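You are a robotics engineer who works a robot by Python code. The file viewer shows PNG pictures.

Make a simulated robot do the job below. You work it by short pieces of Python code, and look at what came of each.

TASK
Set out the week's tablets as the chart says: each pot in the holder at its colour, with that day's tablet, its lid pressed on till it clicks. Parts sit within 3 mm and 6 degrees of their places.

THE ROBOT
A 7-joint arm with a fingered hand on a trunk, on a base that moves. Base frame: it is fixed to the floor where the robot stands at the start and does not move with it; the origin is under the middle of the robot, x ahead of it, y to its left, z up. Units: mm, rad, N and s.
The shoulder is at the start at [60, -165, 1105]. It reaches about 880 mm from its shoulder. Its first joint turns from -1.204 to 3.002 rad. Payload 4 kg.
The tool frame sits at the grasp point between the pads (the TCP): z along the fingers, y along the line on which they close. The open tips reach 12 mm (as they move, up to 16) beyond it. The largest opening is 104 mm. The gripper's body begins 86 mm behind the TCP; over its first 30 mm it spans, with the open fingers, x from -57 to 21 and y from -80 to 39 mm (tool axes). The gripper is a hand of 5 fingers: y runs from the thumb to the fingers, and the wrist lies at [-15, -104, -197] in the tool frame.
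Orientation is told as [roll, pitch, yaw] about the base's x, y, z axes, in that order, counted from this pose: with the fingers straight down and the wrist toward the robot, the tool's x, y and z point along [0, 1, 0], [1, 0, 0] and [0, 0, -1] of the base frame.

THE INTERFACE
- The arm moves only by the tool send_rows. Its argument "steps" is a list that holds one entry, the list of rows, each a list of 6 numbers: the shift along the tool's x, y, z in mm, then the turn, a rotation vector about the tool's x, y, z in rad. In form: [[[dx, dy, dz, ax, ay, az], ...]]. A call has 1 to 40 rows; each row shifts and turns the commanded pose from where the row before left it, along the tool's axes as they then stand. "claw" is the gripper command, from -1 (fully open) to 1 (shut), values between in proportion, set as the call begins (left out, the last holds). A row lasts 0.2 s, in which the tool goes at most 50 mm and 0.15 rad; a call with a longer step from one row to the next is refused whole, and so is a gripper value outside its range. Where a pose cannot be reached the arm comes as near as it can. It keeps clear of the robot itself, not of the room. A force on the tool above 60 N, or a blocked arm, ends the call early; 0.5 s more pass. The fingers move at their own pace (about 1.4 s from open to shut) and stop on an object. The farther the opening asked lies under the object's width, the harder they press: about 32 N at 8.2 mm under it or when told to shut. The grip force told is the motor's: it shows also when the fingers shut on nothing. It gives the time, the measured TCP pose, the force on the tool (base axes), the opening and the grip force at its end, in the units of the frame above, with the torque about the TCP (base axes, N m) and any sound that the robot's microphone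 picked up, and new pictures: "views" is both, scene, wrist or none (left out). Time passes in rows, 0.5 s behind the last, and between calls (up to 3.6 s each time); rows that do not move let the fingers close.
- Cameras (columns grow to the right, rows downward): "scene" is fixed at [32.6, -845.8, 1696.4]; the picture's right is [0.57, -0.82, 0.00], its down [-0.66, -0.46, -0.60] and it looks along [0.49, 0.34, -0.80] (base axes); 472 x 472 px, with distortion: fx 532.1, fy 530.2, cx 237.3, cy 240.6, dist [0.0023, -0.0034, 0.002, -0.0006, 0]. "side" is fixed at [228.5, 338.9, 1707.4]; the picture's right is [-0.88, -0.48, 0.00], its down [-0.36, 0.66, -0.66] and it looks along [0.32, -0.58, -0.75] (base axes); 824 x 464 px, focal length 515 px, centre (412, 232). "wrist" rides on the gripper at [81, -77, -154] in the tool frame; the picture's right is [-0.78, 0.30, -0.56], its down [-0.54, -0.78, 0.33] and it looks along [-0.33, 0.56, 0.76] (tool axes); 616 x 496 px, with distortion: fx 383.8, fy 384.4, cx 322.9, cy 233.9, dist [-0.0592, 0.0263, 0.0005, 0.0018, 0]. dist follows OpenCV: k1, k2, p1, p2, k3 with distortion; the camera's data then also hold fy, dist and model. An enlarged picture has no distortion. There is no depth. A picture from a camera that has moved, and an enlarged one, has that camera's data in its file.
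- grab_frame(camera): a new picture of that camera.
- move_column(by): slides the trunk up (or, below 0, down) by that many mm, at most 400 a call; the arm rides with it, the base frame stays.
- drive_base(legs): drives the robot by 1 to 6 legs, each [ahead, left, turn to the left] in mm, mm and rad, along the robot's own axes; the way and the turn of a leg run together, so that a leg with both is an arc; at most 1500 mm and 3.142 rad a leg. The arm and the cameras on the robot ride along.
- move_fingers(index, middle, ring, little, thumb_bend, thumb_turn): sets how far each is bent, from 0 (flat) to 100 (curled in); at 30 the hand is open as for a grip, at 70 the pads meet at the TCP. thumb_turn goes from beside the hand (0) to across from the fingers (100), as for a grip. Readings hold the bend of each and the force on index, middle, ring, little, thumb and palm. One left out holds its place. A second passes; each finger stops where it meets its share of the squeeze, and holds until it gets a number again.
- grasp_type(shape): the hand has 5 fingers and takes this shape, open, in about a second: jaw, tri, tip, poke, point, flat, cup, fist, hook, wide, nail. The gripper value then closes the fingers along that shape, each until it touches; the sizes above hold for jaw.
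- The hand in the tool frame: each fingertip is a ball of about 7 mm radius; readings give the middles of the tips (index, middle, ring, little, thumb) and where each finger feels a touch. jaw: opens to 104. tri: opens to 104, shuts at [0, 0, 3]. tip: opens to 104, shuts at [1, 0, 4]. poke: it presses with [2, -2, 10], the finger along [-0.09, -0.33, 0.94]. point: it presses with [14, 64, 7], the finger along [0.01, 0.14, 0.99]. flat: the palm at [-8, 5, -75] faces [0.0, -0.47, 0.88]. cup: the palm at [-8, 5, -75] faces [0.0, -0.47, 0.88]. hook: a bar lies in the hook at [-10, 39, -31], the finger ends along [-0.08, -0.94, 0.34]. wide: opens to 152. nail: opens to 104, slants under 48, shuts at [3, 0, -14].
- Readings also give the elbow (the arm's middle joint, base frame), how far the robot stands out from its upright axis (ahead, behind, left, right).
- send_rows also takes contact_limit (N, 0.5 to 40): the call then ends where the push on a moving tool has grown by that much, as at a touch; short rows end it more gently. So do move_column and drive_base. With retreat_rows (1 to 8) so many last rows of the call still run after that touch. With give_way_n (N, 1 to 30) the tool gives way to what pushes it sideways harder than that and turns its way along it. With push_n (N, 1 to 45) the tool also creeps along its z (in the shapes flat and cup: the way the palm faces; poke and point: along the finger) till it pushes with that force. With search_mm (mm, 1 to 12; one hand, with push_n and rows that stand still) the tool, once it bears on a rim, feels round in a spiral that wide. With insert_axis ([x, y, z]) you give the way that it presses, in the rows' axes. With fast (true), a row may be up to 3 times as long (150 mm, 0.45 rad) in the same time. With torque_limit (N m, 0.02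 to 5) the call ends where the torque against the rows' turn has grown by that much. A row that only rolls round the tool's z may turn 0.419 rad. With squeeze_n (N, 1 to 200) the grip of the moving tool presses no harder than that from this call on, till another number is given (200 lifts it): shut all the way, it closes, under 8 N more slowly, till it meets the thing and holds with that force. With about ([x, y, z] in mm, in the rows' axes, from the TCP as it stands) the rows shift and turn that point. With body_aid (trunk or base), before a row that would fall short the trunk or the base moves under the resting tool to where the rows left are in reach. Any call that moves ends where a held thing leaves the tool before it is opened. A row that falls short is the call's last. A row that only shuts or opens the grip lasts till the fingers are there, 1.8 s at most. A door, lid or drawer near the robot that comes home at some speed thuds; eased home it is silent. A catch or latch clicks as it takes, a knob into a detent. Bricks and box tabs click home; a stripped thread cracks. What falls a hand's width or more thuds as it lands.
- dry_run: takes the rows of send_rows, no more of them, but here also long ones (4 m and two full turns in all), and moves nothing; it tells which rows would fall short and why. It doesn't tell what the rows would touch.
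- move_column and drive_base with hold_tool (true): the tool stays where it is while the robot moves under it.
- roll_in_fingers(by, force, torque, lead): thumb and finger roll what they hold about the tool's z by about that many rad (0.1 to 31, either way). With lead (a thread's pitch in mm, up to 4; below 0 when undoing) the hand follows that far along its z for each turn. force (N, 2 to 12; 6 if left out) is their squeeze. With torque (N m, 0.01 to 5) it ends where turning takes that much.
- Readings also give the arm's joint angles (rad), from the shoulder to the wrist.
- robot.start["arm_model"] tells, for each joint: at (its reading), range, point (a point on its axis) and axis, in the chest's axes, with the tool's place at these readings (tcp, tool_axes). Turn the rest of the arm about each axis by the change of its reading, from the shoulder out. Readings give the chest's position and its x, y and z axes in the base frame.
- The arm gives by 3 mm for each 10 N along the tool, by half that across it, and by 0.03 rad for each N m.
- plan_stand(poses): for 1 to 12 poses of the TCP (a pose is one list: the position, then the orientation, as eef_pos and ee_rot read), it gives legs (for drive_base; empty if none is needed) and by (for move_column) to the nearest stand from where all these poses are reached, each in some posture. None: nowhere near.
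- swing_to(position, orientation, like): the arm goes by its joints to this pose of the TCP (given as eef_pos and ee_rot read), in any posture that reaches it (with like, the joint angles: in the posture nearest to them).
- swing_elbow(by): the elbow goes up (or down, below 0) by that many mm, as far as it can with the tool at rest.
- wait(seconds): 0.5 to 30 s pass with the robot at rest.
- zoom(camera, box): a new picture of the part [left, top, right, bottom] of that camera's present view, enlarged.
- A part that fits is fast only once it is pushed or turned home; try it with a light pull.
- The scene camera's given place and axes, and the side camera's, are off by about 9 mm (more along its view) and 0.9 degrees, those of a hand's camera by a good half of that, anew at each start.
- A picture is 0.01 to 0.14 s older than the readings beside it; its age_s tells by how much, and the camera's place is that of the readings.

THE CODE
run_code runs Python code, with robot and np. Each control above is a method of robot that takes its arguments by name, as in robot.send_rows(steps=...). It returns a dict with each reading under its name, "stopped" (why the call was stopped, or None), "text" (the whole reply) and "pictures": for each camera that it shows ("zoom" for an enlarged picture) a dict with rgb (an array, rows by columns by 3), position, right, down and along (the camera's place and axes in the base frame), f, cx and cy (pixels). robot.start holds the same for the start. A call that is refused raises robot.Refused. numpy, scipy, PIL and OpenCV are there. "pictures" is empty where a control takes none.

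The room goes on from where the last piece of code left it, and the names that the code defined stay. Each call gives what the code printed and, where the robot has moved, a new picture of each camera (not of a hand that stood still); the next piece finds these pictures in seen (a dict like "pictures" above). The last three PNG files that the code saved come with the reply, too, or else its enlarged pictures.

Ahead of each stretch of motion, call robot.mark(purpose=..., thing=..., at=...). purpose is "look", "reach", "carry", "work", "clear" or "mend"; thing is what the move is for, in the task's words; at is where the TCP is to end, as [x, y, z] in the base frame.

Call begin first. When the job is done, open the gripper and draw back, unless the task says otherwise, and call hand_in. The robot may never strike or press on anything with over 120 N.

Request:
begin()

```text
The code runs in /workdir/runs/start0.
clock: 0.0
eef_pos: [293.3, -408.5, 1068.4]
ee_rot: [0.002, 0.0, 0.0]
ft_force: [-0.2, 0.1, 0.0]
wrist_torque: [0.01, -0.05, -0.01]
gripper_width: 103.7
grip_force: 0.0
shape: jaw
bend: [30.0, 30.0, 30.0, 30.0, 30.0, 97.0]
finger forces: [0.0, 0.1, 0.1, 0.0, 0.0, 0.0]
fingertips: [[6.8, 57.8, 2.7], [-12.0, 59.2, 4.1], [-27.4, 59.0, 0.2], [-43.1, 57.3, -19.1], [0.1, -59.2, 1.7]]
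joint angles: [-0.243, 1.169, 1.264, 2.229, 1.569, -1.986, 0.295]
elbow: [39.0, -486.2, 991.7]
trunk travel left (down, up): [-600.0, 310.0]
robot x, y, heading: [-0.3, 0.8, -0.002]
stands out: [370.0, 240.0, 240.0, 553.0]
chest position: [0.3, -4.4, 1106.2]
chest axes: [[1.0, 0.0, -0.0006], [0.0, 1.0, 0.004], [0.0006, -0.004, 1.0]]
at 0 s; pictures: scene, wrist, side
```

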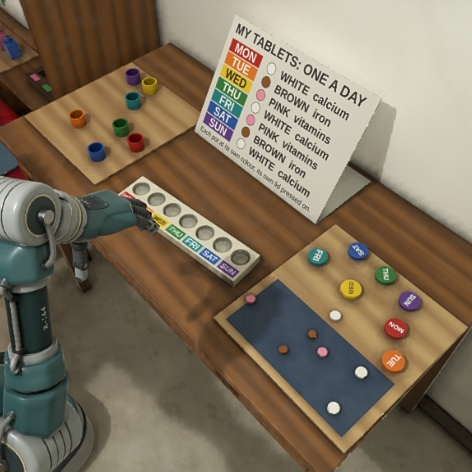

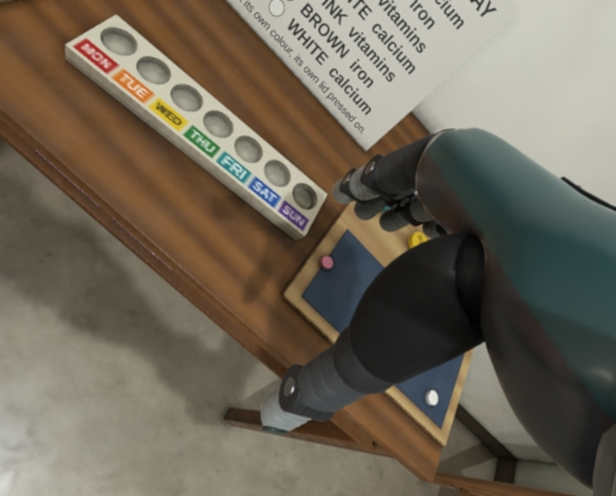

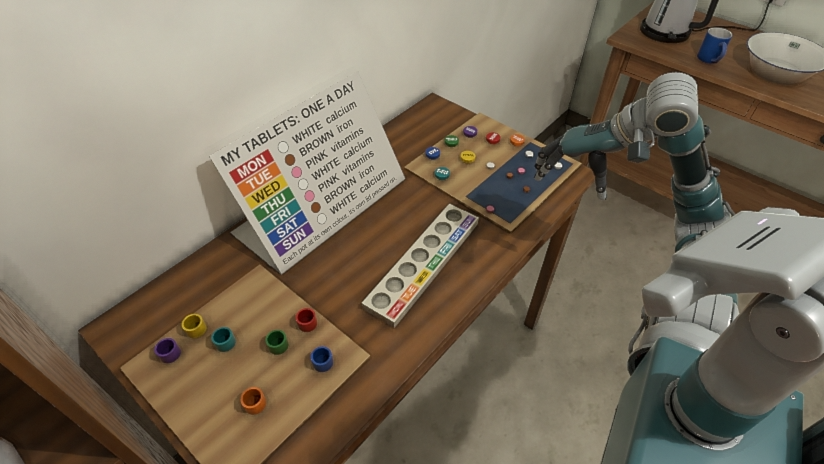

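```python
from PIL import Image
import json
print(robot.start.keys())
for k,v in robot.start.items():
    if k not in ('pictures','text'): print(k, v)
for c,p in robot.start['pictures'].items():
    print(c, {k:v for k,v in p.items() if k!='rgb'})
r=robot.zoom(camera='scene', box=[190,10,390,220]); 
print({k:v for k,v in r['pictures']['zoom'].items() if k!='rgb'})
r=robot.zoom(camera='scene', box=[210,220,470,460]); 
r=robot.zoom(camera='side', box=[110,250,380,464]); 
```

```text
dict_keys(['stopped', 'text', 'clock', 'eef_pos', 'ee_rot', 'ft_force', 'wrist_torque', 'gripper_width', 'grip_force', 'shape', 'bend', 'finger forces', 'fingertips', 'joint angles', 'elbow', 'trunk travel left (down, up)', 'robot x, y, heading', 'stands out', 'chest position', 'chest axes', 'pictures', 'arm_model'])
stopped None
clock 0.0
eef_pos [293.3, -408.5, 1068.4]
ee_rot [0.002, 0.0, 0.0]
ft_force [-0.2, 0.1, 0.0]
wrist_torque [0.01, -0.05, -0.01]
gripper_width 103.7
grip_force 0.0
shape jaw
bend [30.0, 30.0, 30.0, 30.0, 30.0, 97.0]
finger forces [0.0, 0.1, 0.1, 0.0, 0.0, 0.0]
fingertips [[6.8, 57.8, 2.7], [-12.0, 59.2, 4.1], [-27.4, 59.0, 0.2], [-43.1, 57.3, -19.1], [0.1, -59.2, 1.7]]
joint angles [-0.243, 1.169, 1.264, 2.229, 1.569, -1.986, 0.295]
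elbow [39.0, -486.2, 991.7]
trunk travel left (down, up) [-600.0, 310.0]
robot x, y, heading [-0.3, 0.8, -0.002]
stands out [370.0, 240.0, 240.0, 553.0]
chest position [0.3, -4.4, 1106.2]
chest axes [[1.0, 0.0, -0.0006], [0.0, 1.0, 0.004], [0.0006, -0.004, 1.0]]
arm_model {'at': [-0.24208, 1.16937, 1.26309, 2.22913, 1.56853, -1.98618, 0.29531], 'range': [[-1.15192, 2.96706], [-0.40143, 2.56563], [-2.56563, 2.56563], [0.03491, 2.51327], [-2.86234, 2.86234], [-2.00713, 2.00713], [-3.00197, 3.00197]], 'point': [[59.4, -90.6, 0.3], [59.4, -160.6, 0.6], [49.9, -254.7, -37.7], [37.7, -481.5, -111.6], [89.0, -472.7, -21.2], [188.2, -413.5, 163.3], [221.3, -413.8, 119.3]], 'axis': [[0.0, -1.0, 0.004], [-0.971, 0.0009, 0.2392], [-0.0935, -0.922, -0.3757], [-0.8587, -0.1164, 0.4992], [0.4558, 0.272, 0.8475], [0.2324, -0.9555, 0.1817], [0.6022, -0.0053, -0.7984]], 'slides': [False, False, False, False, False, False, False], 'tcp': [292.8, -399.9, -34.0], 'tool_axes': [[-0.0001, 1.0, -0.0067], [1.0, 0.0001, 0.0004], [0.0004, -0.0067, -1.0]]}
scene {'position': array([  32.6, -845.8, 1696.4]), 'right': array([ 0.5729, -0.8196,  0.    ]), 'down': array([-0.6555, -0.4582, -0.6004]), 'along': array([ 0.4921,  0.3439, -0.7997]), 'f': 532.1, 'cx': 237.3, 'cy': 240.6, 'fy': 530.2, 'dist': array([ 0.0023, -0.0034,  0.002 , -0.0006,  0.    ]), 'model': 'radial', 'age_s': 0.088}
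wrist {'position': array([ 216. , -327. , 1222.6]), 'right': array([ 0.2973, -0.7767,  0.5552]), 'down': array([-0.7771, -0.5347, -0.3319]), 'along': array([ 0.5547, -0.3327, -0.7626]), 'f': 383.8, 'cx': 322.9, 'cy': 233.9, 'fy': 384.4, 'dist': array([-0.0592,  0.0263,  0.0005,  0.0018,  0.    ]), 'model': 'radial', 'age_s': 0.025}
side {'position': array([ 228.5,  338.9, 1707.4]), 'right': array([-0.8777, -0.4792,  0.    ]), 'down': array([-0.3587,  0.657 , -0.6631]), 'along': array([ 0.3178, -0.582 , -0.7485]), 'f': 514.6, 'cx': 412.0, 'cy': 232.0, 'age_s': 0.1}
{'position': array([  32.6, -845.8, 1696.4]), 'right': array([ 0.5729, -0.8196,  0.    ]), 'down': array([-0.6555, -0.4582, -0.6004]), 'along': array([ 0.4921,  0.3439, -0.7997]), 'f': 1187.8, 'cx': 117.9, 'cy': 518.0, 'age_s': 0.088}
at 0 s; pictures: 002_zoom.png, 003_zoom.png, 004_zoom.png
```

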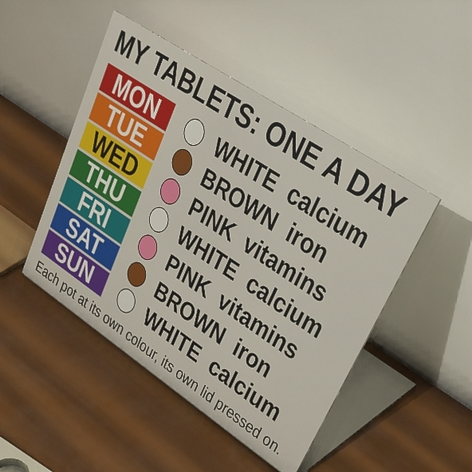

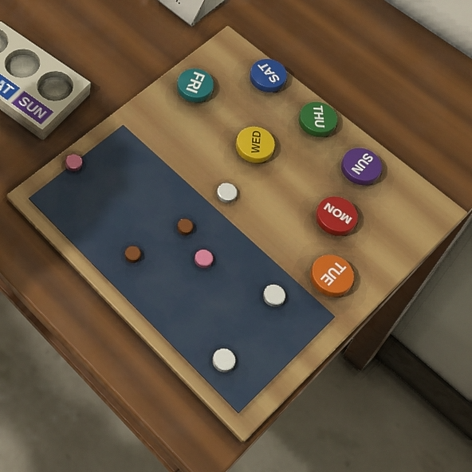

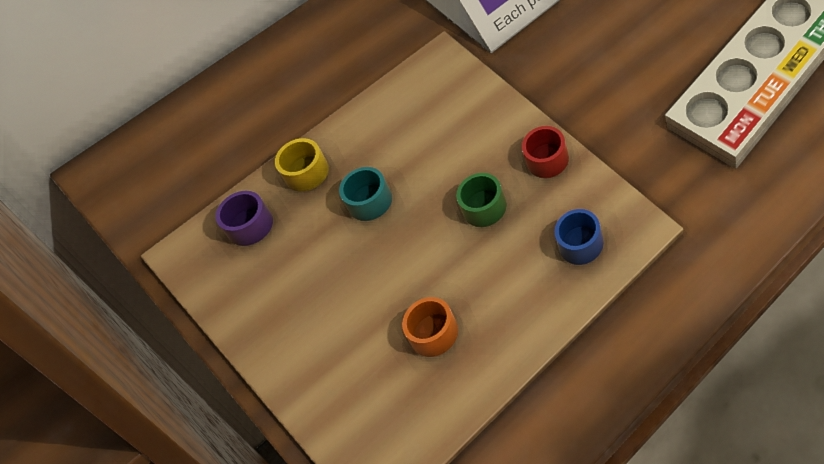

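```python
import cv2, pickle
Z={}
def zoom(cam, box, name=None, save=True):
    r=robot.zoom(camera=cam, box=list(box)); p=r['pictures']['zoom']
    if name: 
        Z[name]=p
        if save: Image.fromarray(p['rgb']).save(name+'.png')
    return p
zoom('scene',[105,165,275,295],'sc_holder')
zoom('side',[340,190,500,335],'sd_holder')
zoom('side',[400,105,600,235],'sd_right')
for k in Z: print(k,Z[k]['rgb'].shape,Z[k]['f'],Z[k]['cx'],Z[k]['cy'])
```

```text
sc_holder (472, 472, 3) 1476.8 367.1 265.6
sd_holder (464, 824, 3) 1646.8 386.4 134.4
sd_right (464, 824, 3) 1836.8 97.9 453.3
at 0 s; pictures: sc_holder.png, sd_holder.png, sd_right.png
```

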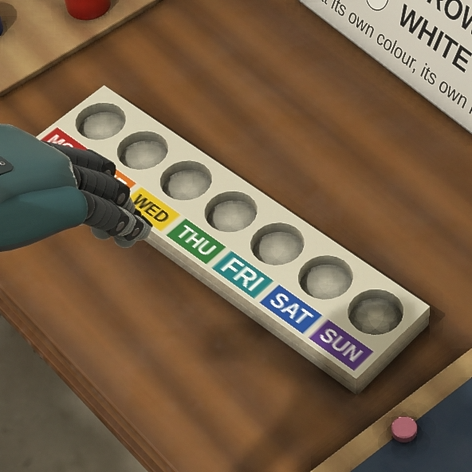

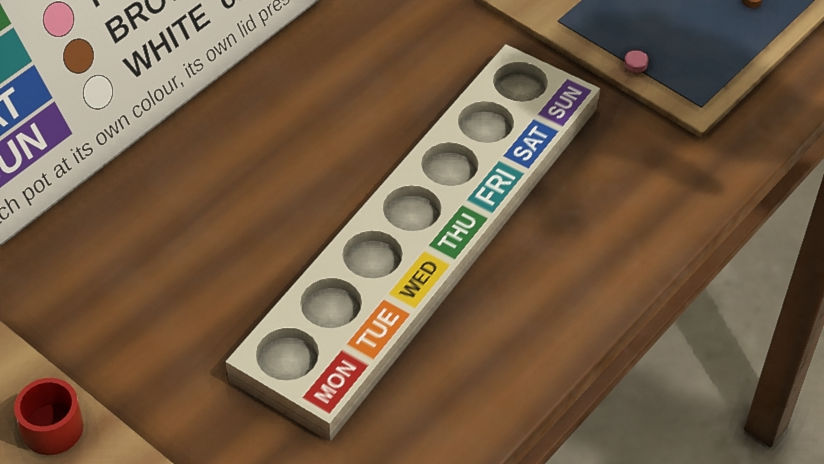

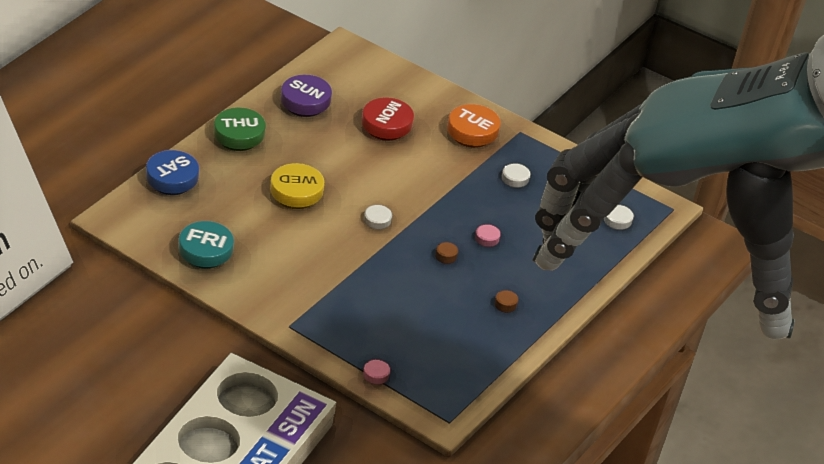

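```python
def ray(p,u,v):
    f=p['f']; fy=p.get('fy',f)
    if 'dist' in p and p['dist'] is not None:
        K=np.array([[f,0,p['cx']],[0,fy,p['cy']],[0,0,1]])
        x,y=cv2.undistortPoints(np.array([[[u,v]]],float),K,np.array(p['dist'],float))[0,0]
    else:
        x=(u-p['cx'])/f; y=(v-p['cy'])/fy
    d=np.array(p['along'])+x*np.array(p['right'])+y*np.array(p['down'])
    return np.array(p['position'],float), d/np.linalg.norm(d)
def proj(p,X):
    X=np.atleast_2d(X)-np.array(p['position'])
    R=np.array([p['right'],p['down'],p['along']])
    c=X@R.T; x=c[:,0]/c[:,2]; y=c[:,1]/c[:,2]
    if 'dist' in p and p['dist'] is not None:
        k1,k2,p1,p2,k3=p['dist']; r2=x*x+y*y; rad=1+k1*r2+k2*r2*r2+k3*r2**3
        x,y=x*rad+2*p1*x*y+p2*(r2+2*x*x), y*rad+p1*(r2+2*y*y)+2*p2*x*y
    return np.c_[p['f']*x+p['cx'],p.get('fy',p['f'])*y+p['cy']]
def tri(*rays):
    A=np.zeros((3,3));b=np.zeros(3)
    for o,d in rays:
        M=np.eye(3)-np.outer(d,d);A+=M;b+=M@o
    X=np.linalg.solve(A,b)
    return X,[round(float(np.linalg.norm(np.cross(X-o,d))),1) for o,d in rays]
def onz(p,u,v,z):
    o,d=ray(p,u,v); return o+d*(z-o[2])/d[2]
np.set_printoptions(precision=1,suppress=True,linewidth=150)
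sc=[(101,120),(143,150),(186,180),(231,211),(278,243),(326,277),(376,311)]
sd=[(287,353),(331,303),(372,254),(412,208),(449,164),(486,122),(520,81)]
for a,b in zip(sc,sd): print(tri(ray(Z['sc_holder'],*a),ray(Z['sd_holder'],*b)))
S0=robot.start['pictures']
print('lids')
for n,a,b in [('FRI',(318,256),(442,173)),('SAT',(358,250),(433,152)),('THU',(386,274),(452,141)),('WED',(351,288),(467,156)),('SUN',(410,300),(470,131)),('MON',(397,327),(493,137)),('TUE',(394,360),(517,139))]:
    print(n,tri(ray(S0['scene'],*a),ray(S0['side'],*b)))
print('pots')
for n,a,b in [('red',(136,139),(305,316)),('blue',(96,149),(321,355)),('green',(120,125),(276,338)),('orange',(78,116),(252,396)),('teal',(133,97),(222,335)),('yel',(149,83),(193,321)),('pur',(133,73),(166,347))]:
    print(n,tri(ray(S0['scene'],*a),ray(S0['side'],*b)))
zoom('scene',[50,55,170,175],'sc_pots')
zoom('side',[140,300,345,420],'sd_pots')
```

```text
(array([ 591.4, -180.3,  777.5]), [3.4, 3.4])
(array([ 586. , -230.6,  777.3]), [3.5, 3.5])
(array([ 581. , -280.8,  778.2]), [3.1, 3.1])
(array([ 575.8, -331.1,  778.8]), [3.3, 3.3])
(array([ 571.5, -381.3,  778.8]), [3.4, 3.4])
(array([ 565.9, -431.8,  779.2]), [3.4, 3.4])
(array([ 561.3, -482. ,  780.1]), [3.3, 3.3])
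lids
FRI (array([ 659.1, -613.3,  775.6]), [3.8, 3.8])
SAT (array([ 718.6, -676. ,  779.4]), [4.0, 4.0])
THU (array([ 696.7, -750.7,  776.3]), [5.9, 5.9])
WED (array([ 628. , -707.8,  777. ]), [3.2, 3.2])
SUN (array([ 669. , -816.9,  776.3]), [4.6, 4.6])
MON (array([ 598.3, -821.2,  777.5]), [4.4, 4.4])
TUE (array([ 533.4, -845.5,  777.1]), [3.7, 3.7])
pots
red (array([705.9, -65.1, 786.6]), [2.4, 2.4])
blue (array([624. ,  -7.4, 785.6]), [1.8, 1.8])
green (array([725.2,   5.2, 785.2]), [0.8, 0.8])
orange (array([690.3, 122.6, 781.2]), [2.0, 2.0])
teal (array([826.9,  52.2, 786.1]), [2.0, 2.0])
yel (array([899.7,  56.9, 786.9]), [0.1, 0.1])
pur (array([908.7, 125.9, 783.5]), [2.5, 2.5])
at 0 s; pictures: sc_pots.png, sd_pots.png
```

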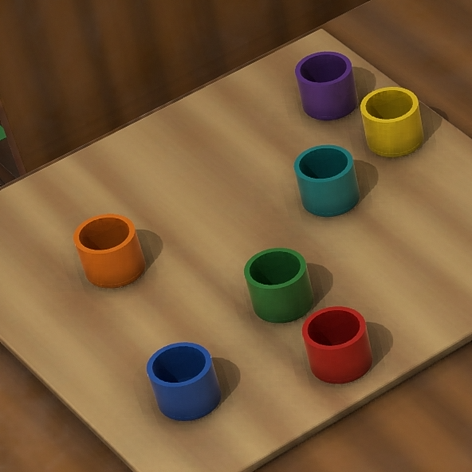

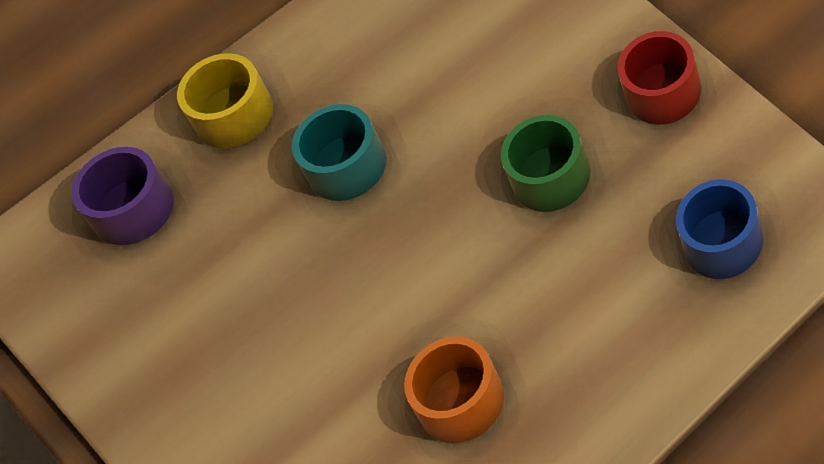

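```python
def zat(cam,X,name=None,mag=6,base=None):
    p=(base or S0)[cam]; u,v=proj(p,np.array(X,float))[0]
    H,W=p['rgb'].shape[:2]; w=W/mag; h=H/mag
    l=min(max(u-w/2,0),W-w); t=min(max(v-h/2,0),H-h)
    return zoom(cam,[int(round(l)),int(round(t)),int(round(l+w)),int(round(t+h))],name)
zat('scene',[580,-815,775],'a')
zat('side',[620,-700,775],'b')
zat('side',[586,-230,775],'c')
```

```text
at 0 s; pictures: a.png, b.png, c.png
```

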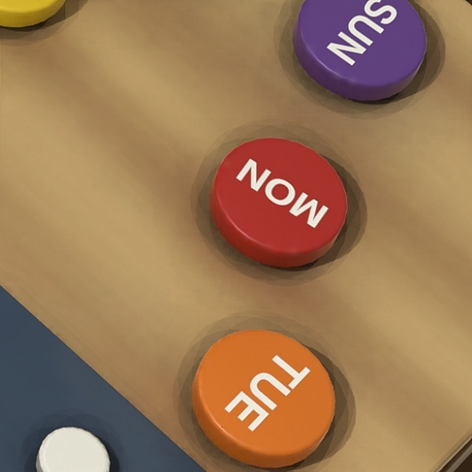

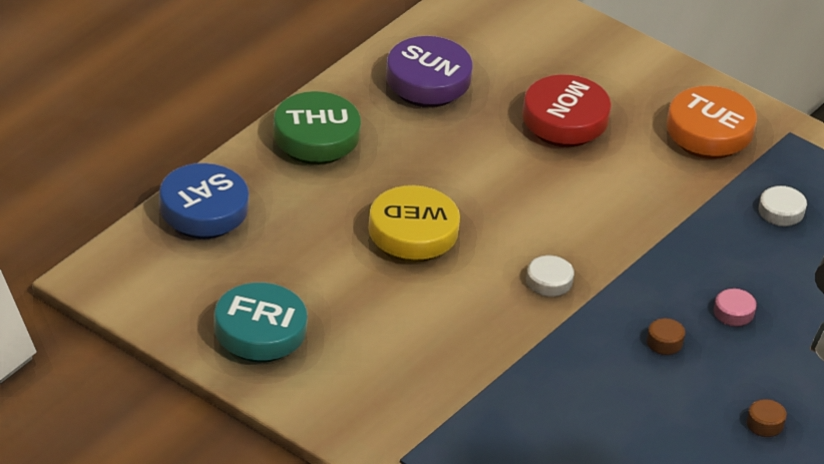

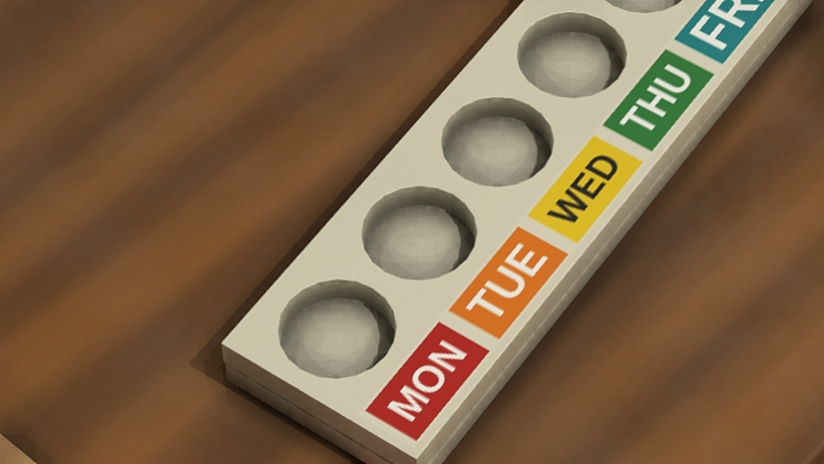

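```python
DAYS=['MON','TUE','WED','THU','FRI','SAT','SUN']
well0={d:tri(ray(Z['sc_holder'],*a),ray(Z['sd_holder'],*b))[0] for d,a,b in zip(DAYS,sc,sd)}
pa={'MON':(334,327),'SAT':(180,364),'THU':(275,270),'TUE':(105,234),'FRI':(324,165),'WED':(390,105),'SUN':(324,70)}
pb={'MON':(657,62),'SAT':(717,213),'THU':(542,148),'TUE':(449,378),'FRI':(333,137),'WED':(218,87),'SUN':(114,181)}
pot0={d:tri(ray(Z['sc_pots'],*pa[d]),ray(Z['sd_pots'],*pb[d]))[0] for d in DAYS}
zoom('scene',[210,220,470,460],'sc_right',save=False)
la={'FRI':(196,82),'SAT':(268,73),'THU':(319,117),'WED':(256,142),'SUN':(362,164),'MON':(338,213),'TUE':(334,273)}
lb={'FRI':(205,240),'SAT':(172,167),'THU':(239,124),'WED':(297,181),'SUN':(306,91),'MON':(387,114),'TUE':(474,121)}
lid0={d:tri(ray(Z['sc_right'],*la[d]),ray(Z['sd_right'],*lb[d]))[0] for d in DAYS}
ta={'W1':(227,190),'W2':(274,294),'W3':(224,359),'B1':(185,225),'B2':(133,253),'P1':(204,257),'P2':(73,161)}
tb={'W1':(377,214),'W2':(516,172),'W3':(619,214),'B1':(447,250),'B2':(507,297),'P1':(488,233),'P2':(376,369)}
tab0={d:tri(ray(Z['sc_right'],*ta[d]),ray(Z['sd_right'],*tb[d]))[0] for d in ta}
for D in (well0,pot0,lid0,tab0):
    for k,v in D.items(): print(k,v)
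OBJ={}
for pre,D in (('well',well0),('pot',pot0),('lid',lid0),('tab',tab0)):
    for k,v in D.items(): OBJ[pre+'_'+k]=v
IM={}
for k,v in OBJ.items():
    for cam in ('scene','side'):
        IM[k,cam]=zat(cam,v)
def crop(p,X,h=90,s=1):
    u,v=proj(p,X)[0]; im=Image.fromarray(p['rgb']).crop((int(u-h),int(v-h),int(u+h),int(v+h)))
    return im.resize((2*h*s,2*h*s),Image.LANCZOS) if s!=1 else im
for cam in ('scene','side'):
    M=Image.new('RGB',(7*180,4*180))
    for i,k in enumerate(OBJ): M.paste(crop(IM[k,cam],OBJ[k]),((i%7)*180,(i//7)*180))
    M.save('m_'+cam+'.png')
```

```text
MON [ 591.4 -180.3  777.5]
TUE [ 586.  -230.6  777.3]
WED [ 581.  -280.8  778.2]
THU [ 575.8 -331.1  778.8]
FRI [ 571.5 -381.3  778.8]
SAT [ 565.9 -431.8  779.2]
SUN [ 561.3 -482.   780.1]
MON [703.2 -64.6 790.3]
TUE [687.9 125.6 784.8]
WED [901.9  59.2 786.3]
THU [725.1   5.9 787.7]
FRI [825.9  53.  786.5]
SAT [623.3  -6.8 789.1]
SUN [908.4 126.5 784.7]
MON [ 597.6 -820.5  777.9]
TUE [ 532.7 -846.   777.6]
WED [ 626.3 -708.4  778.7]
THU [ 697.  -751.3  778.1]
FRI [ 659.  -613.   778.6]
SAT [ 718.7 -675.8  779.4]
SUN [ 667.6 -816.6  778.1]
W1 [ 558.8 -710.   771.5]
W2 [ 481.  -806.3  773.1]
W3 [ 394.1 -797.1  772.6]
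B1 [ 495.3 -694.2  774. ]
B2 [ 437.1 -666.4  774.5]
P1 [ 475.4 -728.5  772.8]
P2 [ 493.2 -553.4  773.1]
at 0 s; pictures: m_scene.png, m_side.png
```

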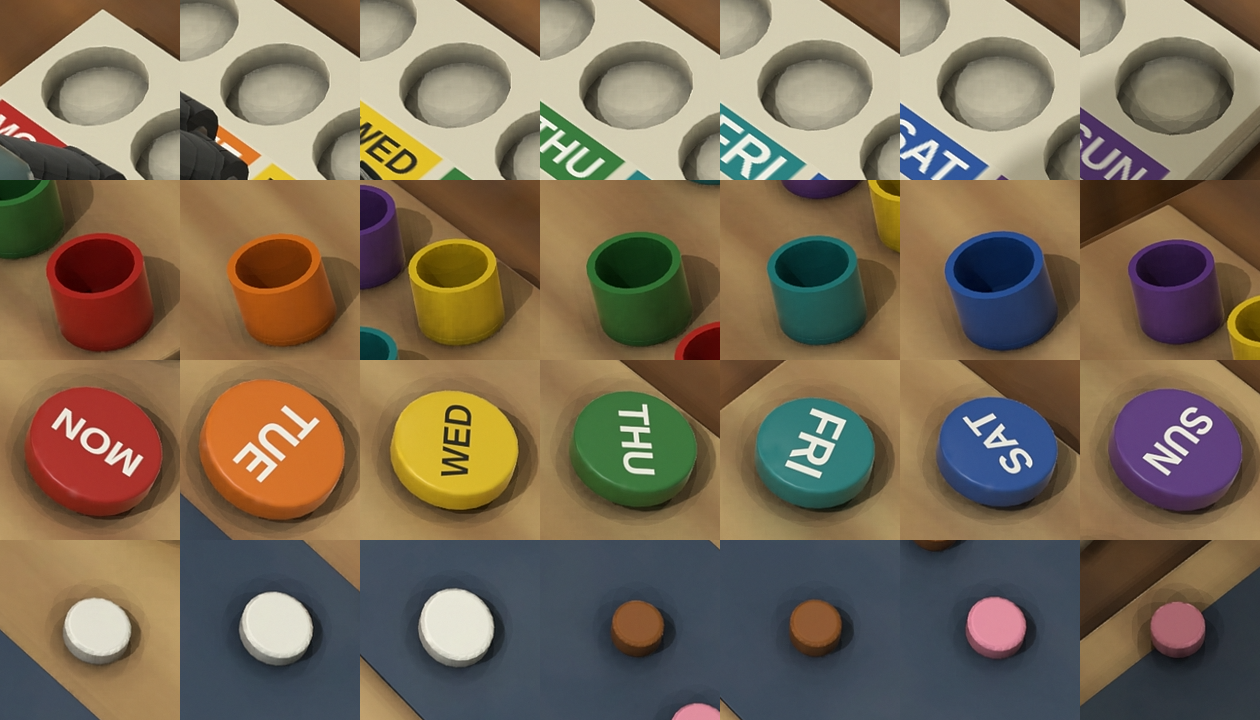

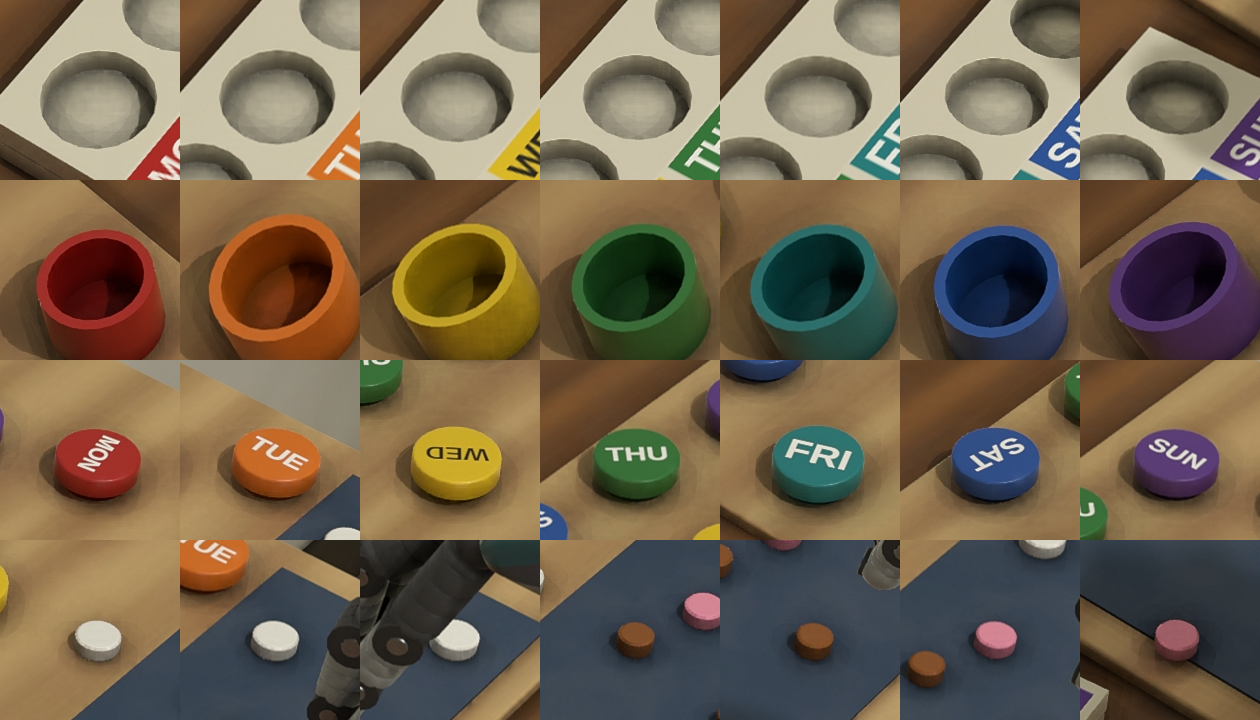

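```python
from scipy.optimize import least_squares
from scipy.ndimage import map_coordinates, gaussian_filter
from scipy.spatial.transform import Rotation as Rot
def circ(C,r,n=72,a0=0,a1=2*np.pi):
    a=np.linspace(a0,a1,n,endpoint=False); return np.c_[C[0]+r*np.cos(a),C[1]+r*np.sin(a),np.full(n,C[2])]
def edges(p,pts,nrm,w=6,sig=0.8):
    im=p.get('_sm')
    if im is None:
        im=gaussian_filter(p['rgb'].astype(float),(sig,sig,0)); p['_sm']=im
    s=np.arange(-w,w+.01,0.25)
    P=pts[:,None,:]+nrm[:,None,:]*s[None,:,None]
    prof=np.stack([map_coordinates(im[...,c],[P[...,1]-0.5,P[...,0]-0.5],order=1,mode='nearest') for c in range(3)],-1)
    g=np.linalg.norm(prof[:,4:]-prof[:,:-4],axis=2); ss=s[2:-2]
    i=g.argmax(1); st=g.max(1)
    off=[]
    for k in range(len(i)):
        lo=max(i[k]-3,0);hi=min(i[k]+4,len(ss)); ww=np.maximum(g[k,lo:hi]-0.6*st[k],0)+1e-9
        off.append((ww*ss[lo:hi]).sum()/ww.sum())
    off=np.array(off)
    return pts+nrm*off[:,None],st
def backz(p,uv,z):
    uv=np.atleast_2d(uv).astype(float)
    if p.get('dist') is not None:
        K=np.array([[p['f'],0,p['cx']],[0,p.get('fy',p['f']),p['cy']],[0,0,1]])
        xy=cv2.undistortPoints(uv[:,None,:],K,np.array(p['dist'],float))[:,0]
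    else: xy=(uv-[p['cx'],p['cy']])/p['f']
    d=np.array(p['along'])+xy[:,:1]*np.array(p['right'])+xy[:,1:]*np.array(p['down'])
    o=np.array(p['position']); return o+d*((z-o[2])/d[:,2:3])
def normals(q):
    t=np.roll(q,-1,0)-np.roll(q,1,0); n=np.c_[t[:,1],-t[:,0]]; n/=np.linalg.norm(n,axis=1)[:,None]
    if ((q-q.mean(0))*n).sum()<0: n=-n
    return n
def fitcirc(p,C,r,ws=(10,5,3),minst=6,fixr=False):
    C=np.array(C,float)
    for w in ws:
        q=proj(p,circ(C,r)); e,st=edges(p,q,normals(q),w)
        H,W=p['rgb'].shape[:2]
        ok=(st>minst)&(e[:,0]>1)&(e[:,1]>1)&(e[:,0]<W-1)&(e[:,1]<H-1); X=backz(p,e[ok],C[2])
        f=lambda x:np.hypot(X[:,0]-x[0],X[:,1]-x[1])-(r if fixr else x[2])
        s=least_squares(f,[C[0],C[1],r],loss='cauchy',f_scale=0.25); C[:2]=s.x[:2]
        if not fixr: r=s.x[2]
    res=f(s.x); good=np.abs(res)<0.5
    return C,r,e[ok][good],good.sum()
def draw(p,curves,X,h=90,s=2):
    u,v=proj(p,X)[0]; x0,y0=int(u-h),int(v-h)
    im=np.array(Image.fromarray(p['rgb']).crop((x0,y0,x0+2*h,y0+2*h)).resize((2*h*s,2*h*s),Image.LANCZOS))
    for c in curves:
        for q in c: cv2.circle(im,(int((q[0]-x0)*s),int((q[1]-y0)*s)),1,(0,255,255),-1)
    return Image.fromarray(im)
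E={}
raw={('well','scene'):('sc_holder',dict(zip(DAYS,sc))),('well','side'):('sd_holder',dict(zip(DAYS,sd))),('pot','scene'):('sc_pots',pa),('pot','side'):('sd_pots',pb)}
for cam in ('scene','side'):
    M=Image.new('RGB',(7*180,2*180))
    for j,(pre,r0) in enumerate((('well',20),('pot',16))):
        for i,d in enumerate(DAYS):
            k=pre+'_'+d; p=IM[k,cam]; zn,dd=raw[pre,cam]
            C0=onz(Z[zn],*dd[d],OBJ[k][2])
            C,r,e,n=fitcirc(p,C0,r0,ws=(6,4,3))
            E[k,cam]=e; print(cam,k,C,round(r,2),n)
            M.paste(draw(p,[e],OBJ[k],s=1),(i*180,j*180))
    M.save('m_'+cam+'.png')
```

```text
scene well_MON [ 594.2 -180.3  777.5] 20.93 72
scene well_TUE [ 589.6 -230.   777.3] 20.99 72
scene well_WED [ 584.3 -280.7  778.2] 20.98 72
scene well_THU [ 579.2 -331.   778.8] 21.01 72
scene well_FRI [ 574.5 -381.2  778.8] 21.03 72
scene well_SAT [ 569.5 -431.5  779.2] 21.06 72
scene well_SUN [ 564.2 -482.1  780.1] 21.02 72
scene pot_MON [706.5 -63.9 790.3] 16.52 72
scene pot_TUE [692.  127.5 784.8] 16.53 72
scene pot_WED [905.6  61.1 786.3] 16.58 72
scene pot_THU [729.6   8.2 787.7] 16.53 72
scene pot_FRI [829.9  55.6 786.5] 16.55 72
scene pot_SAT [626.5  -5.6 789.1] 16.49 72
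scene pot_SUN [912.  129.1 784.7] 16.59 72
side well_MON [ 587.1 -178.5  777.5] 21.12 72
side well_TUE [ 582.5 -229.4  777.3] 21.12 72
side well_WED [ 577.3 -279.4  778.2] 21.12 72
side well_THU [ 572.2 -329.5  778.8] 21.08 72
side well_FRI [ 567.4 -380.1  778.8] 21.07 72
side well_SAT [ 562.4 -430.2  779.2] 21.06 72
side well_SUN [ 557.4 -480.   780.1] 21.03 72
side pot_MON [699.8 -62.7 790.3] 16.7 72
side pot_TUE [684.8 126.3 784.8] 16.85 72
side pot_WED [899.4  59.9 786.3] 16.82 72
side pot_THU [722.6   7.4 787.7] 16.77 72
side pot_FRI [823.4  54.3 786.5] 16.81 72
side pot_SAT [619.4  -4.7 789.1] 16.72 72
side pot_SUN [906.1 127.5 784.7] 16.85 72
at 0 s; pictures: m_scene.png, m_side.png
```

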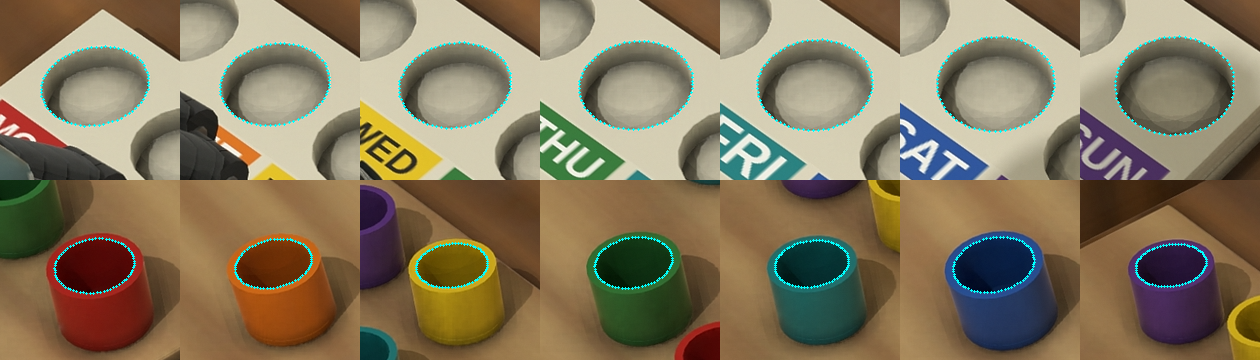

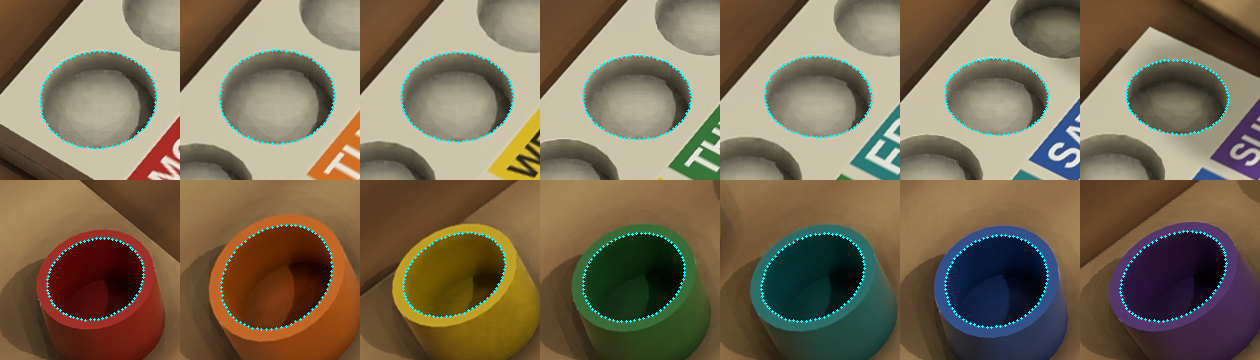

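```python
from scipy.spatial import ConvexHull
def hullpts(p,C,r,h,n=90):
    q=np.r_[proj(p,circ(C,r,90)),proj(p,circ([C[0],C[1],C[2]-h],r,90))]
    v=q[ConvexHull(q).vertices]; v=np.r_[v,v[:1]]
    L=np.r_[0,np.cumsum(np.linalg.norm(np.diff(v,axis=0),axis=1))]
    s=np.linspace(0,L[-1],n,endpoint=False)
    return np.c_[np.interp(s,L,v[:,0]),np.interp(s,L,v[:,1])]
def silres(p,e,C,r,h):
    A=backz(p,e,C[2])[:,:2]-C[:2]; B=backz(p,e,C[2]-h)[:,:2]-C[:2]
    d=B-A; t=np.clip(-(A*d).sum(1)/((d*d).sum(1)+1e-9),0,1)
    return np.linalg.norm(A+d*t[:,None],axis=1)-r
def fitsil(p,C,r,h,ws=(8,5,3),fix=False,minst=6):
    C=np.array(C,float)
    for w in ws:
        q=hullpts(p,C,r,h); e,st=edges(p,q,normals(q),w)
        H,W=p['rgb'].shape[:2]
        ok=(st>minst)&(e[:,0]>1)&(e[:,1]>1)&(e[:,0]<W-1)&(e[:,1]<H-1); e=e[ok]
        if fix: f=lambda x:silres(p,e,np.array([x[0],x[1],C[2]]),r,h); x0=[C[0],C[1]]
        else: f=lambda x:silres(p,e,np.array([x[0],x[1],C[2]]),x[2],x[3]); x0=[C[0],C[1],r,h]
        s=least_squares(f,x0,loss='cauchy',f_scale=0.25); C[:2]=s.x[:2]
        if not fix: r,h=s.x[2:]
    good=np.abs(f(s.x))<0.5
    return C,r,h,e[good],good.sum()
raw.update({('lid','scene'):('sc_right',la),('lid','side'):('sd_right',lb),('tab','scene'):('sc_right',ta),('tab','side'):('sd_right',tb)})
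ES={}
R0={'W':11,'B':8,'P':9.3}
for cam in ('scene','side'):
    M=Image.new('RGB',(7*180,3*180))
    for j,pre in enumerate(('pot','lid','tab')):
        for i,d in enumerate(DAYS if pre!='tab' else list(ta)):
            k=pre+'_'+d; p=IM[k,cam]; zn,dd=raw[pre,cam]
            C0=onz(Z[zn],*dd[d],OBJ[k][2])
            r0,h0={'pot':(20,32),'lid':(22,9)}.get(pre,(R0.get(d[0]),7))
            if pre=='pot': C0=fitcirc(p,C0,16.6,ws=(6,3))[0]
            C,r,h,e,n=fitsil(p,C0,r0,h0)
            ES[k,cam]=e; print(cam,k,C,round(r,2),round(h,2),n)
            M.paste(draw(p,[e],OBJ[k]-[0,0,h0/2],s=1),(i*180,j*180))
    M.save('m_'+cam+'.png')
```

```text
scene pot_MON [704.4 -67.1 790.3] 20.09 26.56 68
scene pot_TUE [690.3 124.  784.8] 20.13 27.3 67
scene pot_WED [905.7  60.8 786.3] 20.43 29.12 78
scene pot_THU [729.8   7.9 787.7] 20.13 29.88 74
scene pot_FRI [830.1  55.3 786.5] 20.09 29.95 78
scene pot_SAT [626.8  -5.9 789.1] 20.07 29.9 86
scene pot_SUN [912.4 129.1 784.7] 19.89 30.44 80
scene lid_MON [ 600.8 -821.1  777.9] 20.84 9.3 85
scene lid_TUE [ 535.9 -846.1  777.6] 20.93 9.14 90
scene lid_WED [ 630.1 -708.7  778.7] 20.85 9.17 90
scene lid_THU [ 699.9 -753.9  778.1] 23.59 3.53 65
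scene lid_FRI [ 662.2 -613.5  778.6] 20.79 9.12 90
scene lid_SAT [ 723.3 -676.9  779.4] 20.75 9.78 84
scene lid_SUN [ 672.3 -817.6  778.1] 20.85 9.71 80
scene tab_W1 [ 561.3 -711.4  771.5] 10.63 0.0 90
scene tab_W2 [ 484.1 -807.3  773.1] 10.6 6.0 86
scene tab_W3 [ 396.9 -797.7  772.6] 10.6 6.06 87
scene tab_B1 [ 498.9 -695.1  774. ] 7.98 7.96 80
scene tab_B2 [ 440.2 -666.5  774.5] 7.97 7.67 82
scene tab_P1 [ 478.6 -729.1  772.8] 9.07 5.75 83
scene tab_P2 [ 496.5 -554.4  773.1] 9.05 6.1 84
side pot_MON [699.8 -62.5 790.3] 20.38 29.49 85
side pot_TUE [684.8 126.4 784.8] 20.55 29.51 88
side pot_WED [899.5  59.9 786.3] 20.54 29.55 83
side pot_THU [722.7   7.5 787.7] 20.42 29.7 83
side pot_FRI [823.4  54.4 786.5] 20.51 29.58 84
side pot_SAT [619.4  -4.6 789.1] 20.42 29.44 81
side pot_SUN [906.1 127.6 784.7] 20.53 29.88 86
side lid_MON [ 592.9 -818.9  777.9] 20.38 9.7 86
side lid_TUE [ 528.7 -844.1  777.6] 20.62 9.19 90
side lid_WED [ 622.2 -706.6  778.7] 20.68 9.45 90
side lid_THU [ 692.8 -749.3  778.1] 20.42 11.39 58
side lid_FRI [ 654.4 -611.4  778.6] 20.6 9.27 86
side lid_SAT [ 714.7 -673.6  779.4] 20.54 9.58 79
side lid_SUN [ 663.6 -814.8  778.1] 20.45 11.53 64
side tab_W1 [ 554.3 -708.4  771.5] 10.24 6.38 72
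side tab_W2 [ 477.7 -804.3  773.1] 10.56 6.18 89
side tab_W3 [ 391.1 -795.7  772.6] 10.56 6.13 69
side tab_B1 [ 492.2 -693.   774. ] 7.94 7.6 86
side tab_B2 [ 434.1 -664.2  774.5] 7.84 7.81 76
side tab_P1 [ 472.  -727.   772.8] 9.02 5.97 85
side tab_P2 [ 489.8 -552.5  773.1] 9.05 6.05 87
at 0 s; pictures: m_scene.png, m_side.png
```

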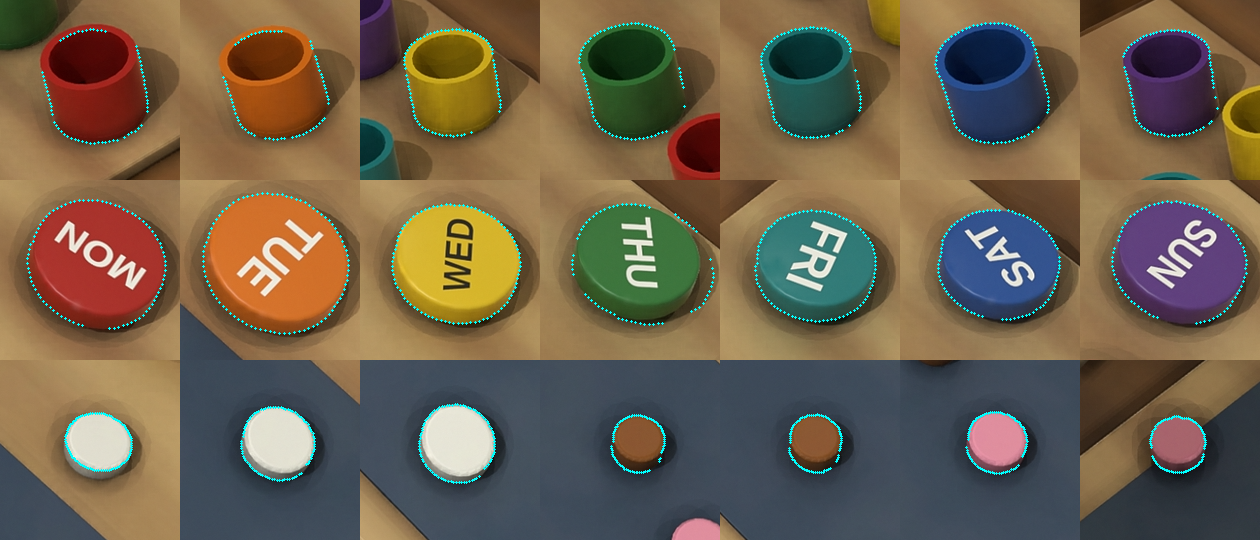

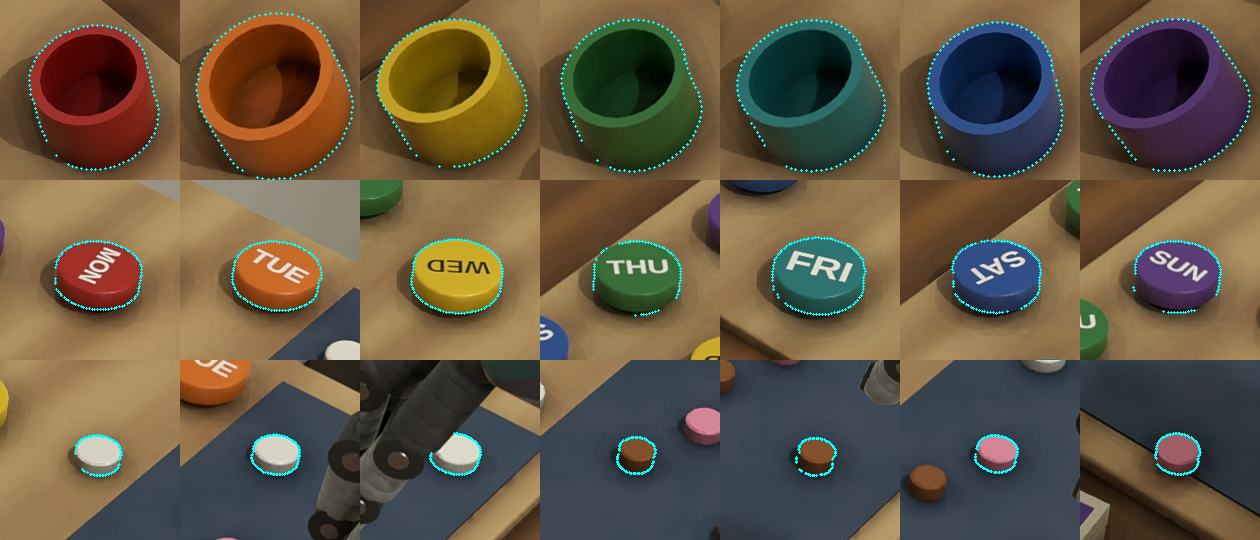

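```python
def toolR(rot):
    R0_=np.array([[0,1,0],[1,0,0],[0,0,-1]],float).T
    return Rot.from_euler('xyz',rot).as_matrix()@R0_
T0=np.array(robot.start['eef_pos']); RT0=toolR(robot.start['ee_rot'])
tips=np.array(robot.start['fingertips'])@RT0.T+T0
print(tips)
ims=[]
for cam in ('scene','side'):
    for X in (tips[:3].mean(0),tips[4]):
        p=zat(cam,X); 
        cur=[]
        for t in tips:
            c=proj(p,t)[0]; rr=7*p['f']/np.linalg.norm(t-p['position'])
            a=np.linspace(0,2*np.pi,24); cur.append(c+rr*np.c_[np.cos(a),np.sin(a)])
        ims.append(draw(p,cur,X,h=150,s=1))
M=Image.new('RGB',(1200,300))
for i,im in enumerate(ims): M.paste(im,(300*i,0))
M.save('hand.png')
p=zoom('wrist',[50,0,350,245],'w0')
print({k:v for k,v in p.items() if k!='rgb'})
```

```text
[[ 351.1 -401.7 1065.7]
 [ 352.5 -420.5 1064.3]
 [ 352.3 -435.9 1068.1]
 [ 350.6 -451.6 1087.4]
 [ 234.1 -408.4 1066.7]]
{'position': array([ 216. , -327. , 1222.6]), 'right': array([ 0.3, -0.8,  0.6]), 'down': array([-0.8, -0.5, -0.3]), 'along': array([ 0.6, -0.3, -0.8]), 'f': 757.2, 'cx': 560.9, 'cy': 478.2, 'age_s': 0.025}
at 0 s; pictures: hand.png, w0.png
```

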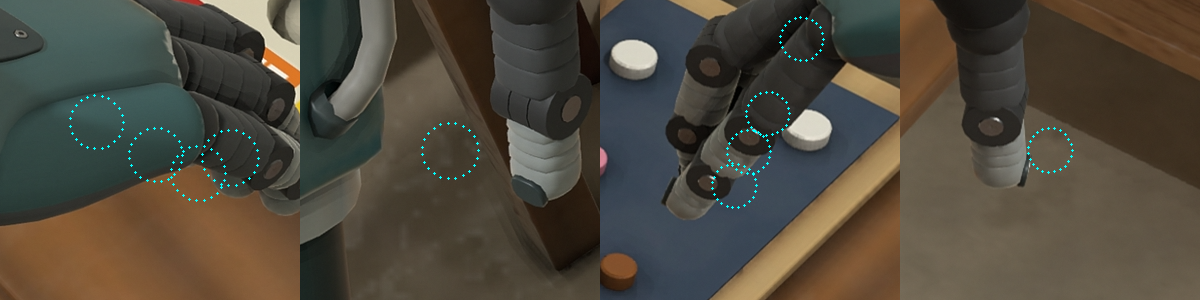

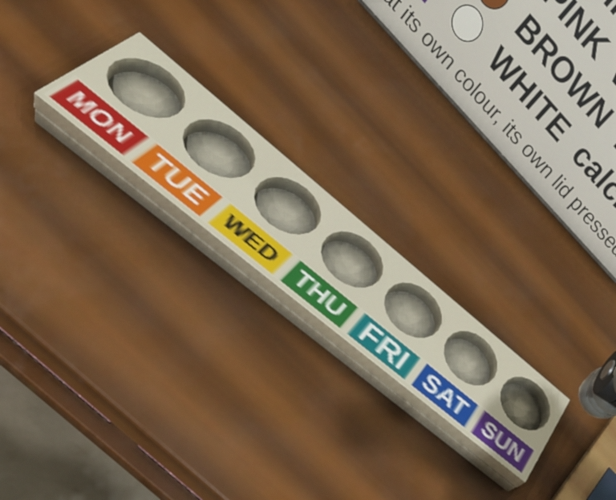

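```python
wc={'MON':(146,88),'TUE':(219,148),'WED':(287,205),'THU':(352,259),'FRI':(413,310),'SAT':(470,358),'SUN':(525,403)}
OBS=[]   # dict(cam,p,kind,obj,e,pose)
def strip(p): return {k:v for k,v in p.items() if k not in('rgb','_sm')}
for (k,cam),e in E.items(): OBS.append(dict(cam=cam,p=strip(IM[k,cam]),kind='rim',obj=k,e=e[::2]))
bad={('pot_MON','scene'),('pot_TUE','scene'),('lid_THU','scene'),('tab_W1','scene'),('lid_THU','side'),('lid_SUN','side')}
for (k,cam),e in ES.items():
    if (k,cam) in bad:
        if k.startswith('pot'): continue
        pre,d=k.split('_'); zn,dd=raw[pre,cam]
        C0=onz(Z[zn],*dd[d],OBJ[k][2]); r0,h0=(20.7,9.3) if pre=='lid' else (10.58,6.1)
        C,r,h,e,n=fitsil(IM[k,cam],C0,r0,h0,ws=(5,3,2),fix=True); print(k,cam,C,n); ES[k,cam]=e
    OBS.append(dict(cam=cam,p=strip(IM[k,cam]),kind='sil',obj=k,e=e[::2]))
for d in DAYS:
    C0=onz(Z['w0'],*wc[d],778); 
    p=zat('wrist',C0,mag=4)
    C,r,e,n=fitcirc(p,C0,21,ws=(8,5,4)); print(d,C,r,n)
    OBS.append(dict(cam='wrist',p=strip(p),kind='rim',obj='well_'+d,e=e[::2],view=0))
p=zat('wrist',OBJ['tab_P2'],'a',mag=4); p2=zat('wrist',OBJ['tab_W3'],'b',mag=4)
ims=[]
for cam,X in (('scene',tips[4]+[5,-18,0]),('side',tips[4]+[15,0,0]),('side',tips[0]+[15,0,0])):
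    q=zat(cam,X); ims.append(q)
M=Image.new('RGB',(1440,480))
HC=[]
for i,(q,c) in enumerate(zip(ims,[(236,236),(412,232),(412,232)])):
    M.paste(Image.fromarray(q['rgb']).crop((c[0]-80,c[1]-80,c[0]+80,c[1]+80)).resize((480,480),Image.LANCZOS),(480*i,0)); HC.append((q,c))
M.save('hand.png')
```

```text
lid_THU scene [ 701.5 -751.3  778.1] 89
tab_W1 scene [ 561.5 -711.4  771.5] 87
lid_THU side [ 692.6 -749.1  778.1] 71
lid_SUN side [ 663.5 -814.7  778.1] 80
MON [ 609.9 -144.5  778. ] 22.841300720221188 72
TUE [ 604.8 -199.   778. ] 22.81164210704142 71
WED [ 599.7 -253.5  778. ] 22.783139829024034 72
THU [ 594.5 -307.9  778. ] 22.72484941496602 72
FRI [ 589.4 -362.2  778. ] 22.70006830707822 72
SAT [ 584.3 -416.4  778. ] 22.67825184741671 72
SUN [ 579.3 -470.6  778. ] 22.627598840620514 72
at 0 s; pictures: a.png, b.png, hand.png
```

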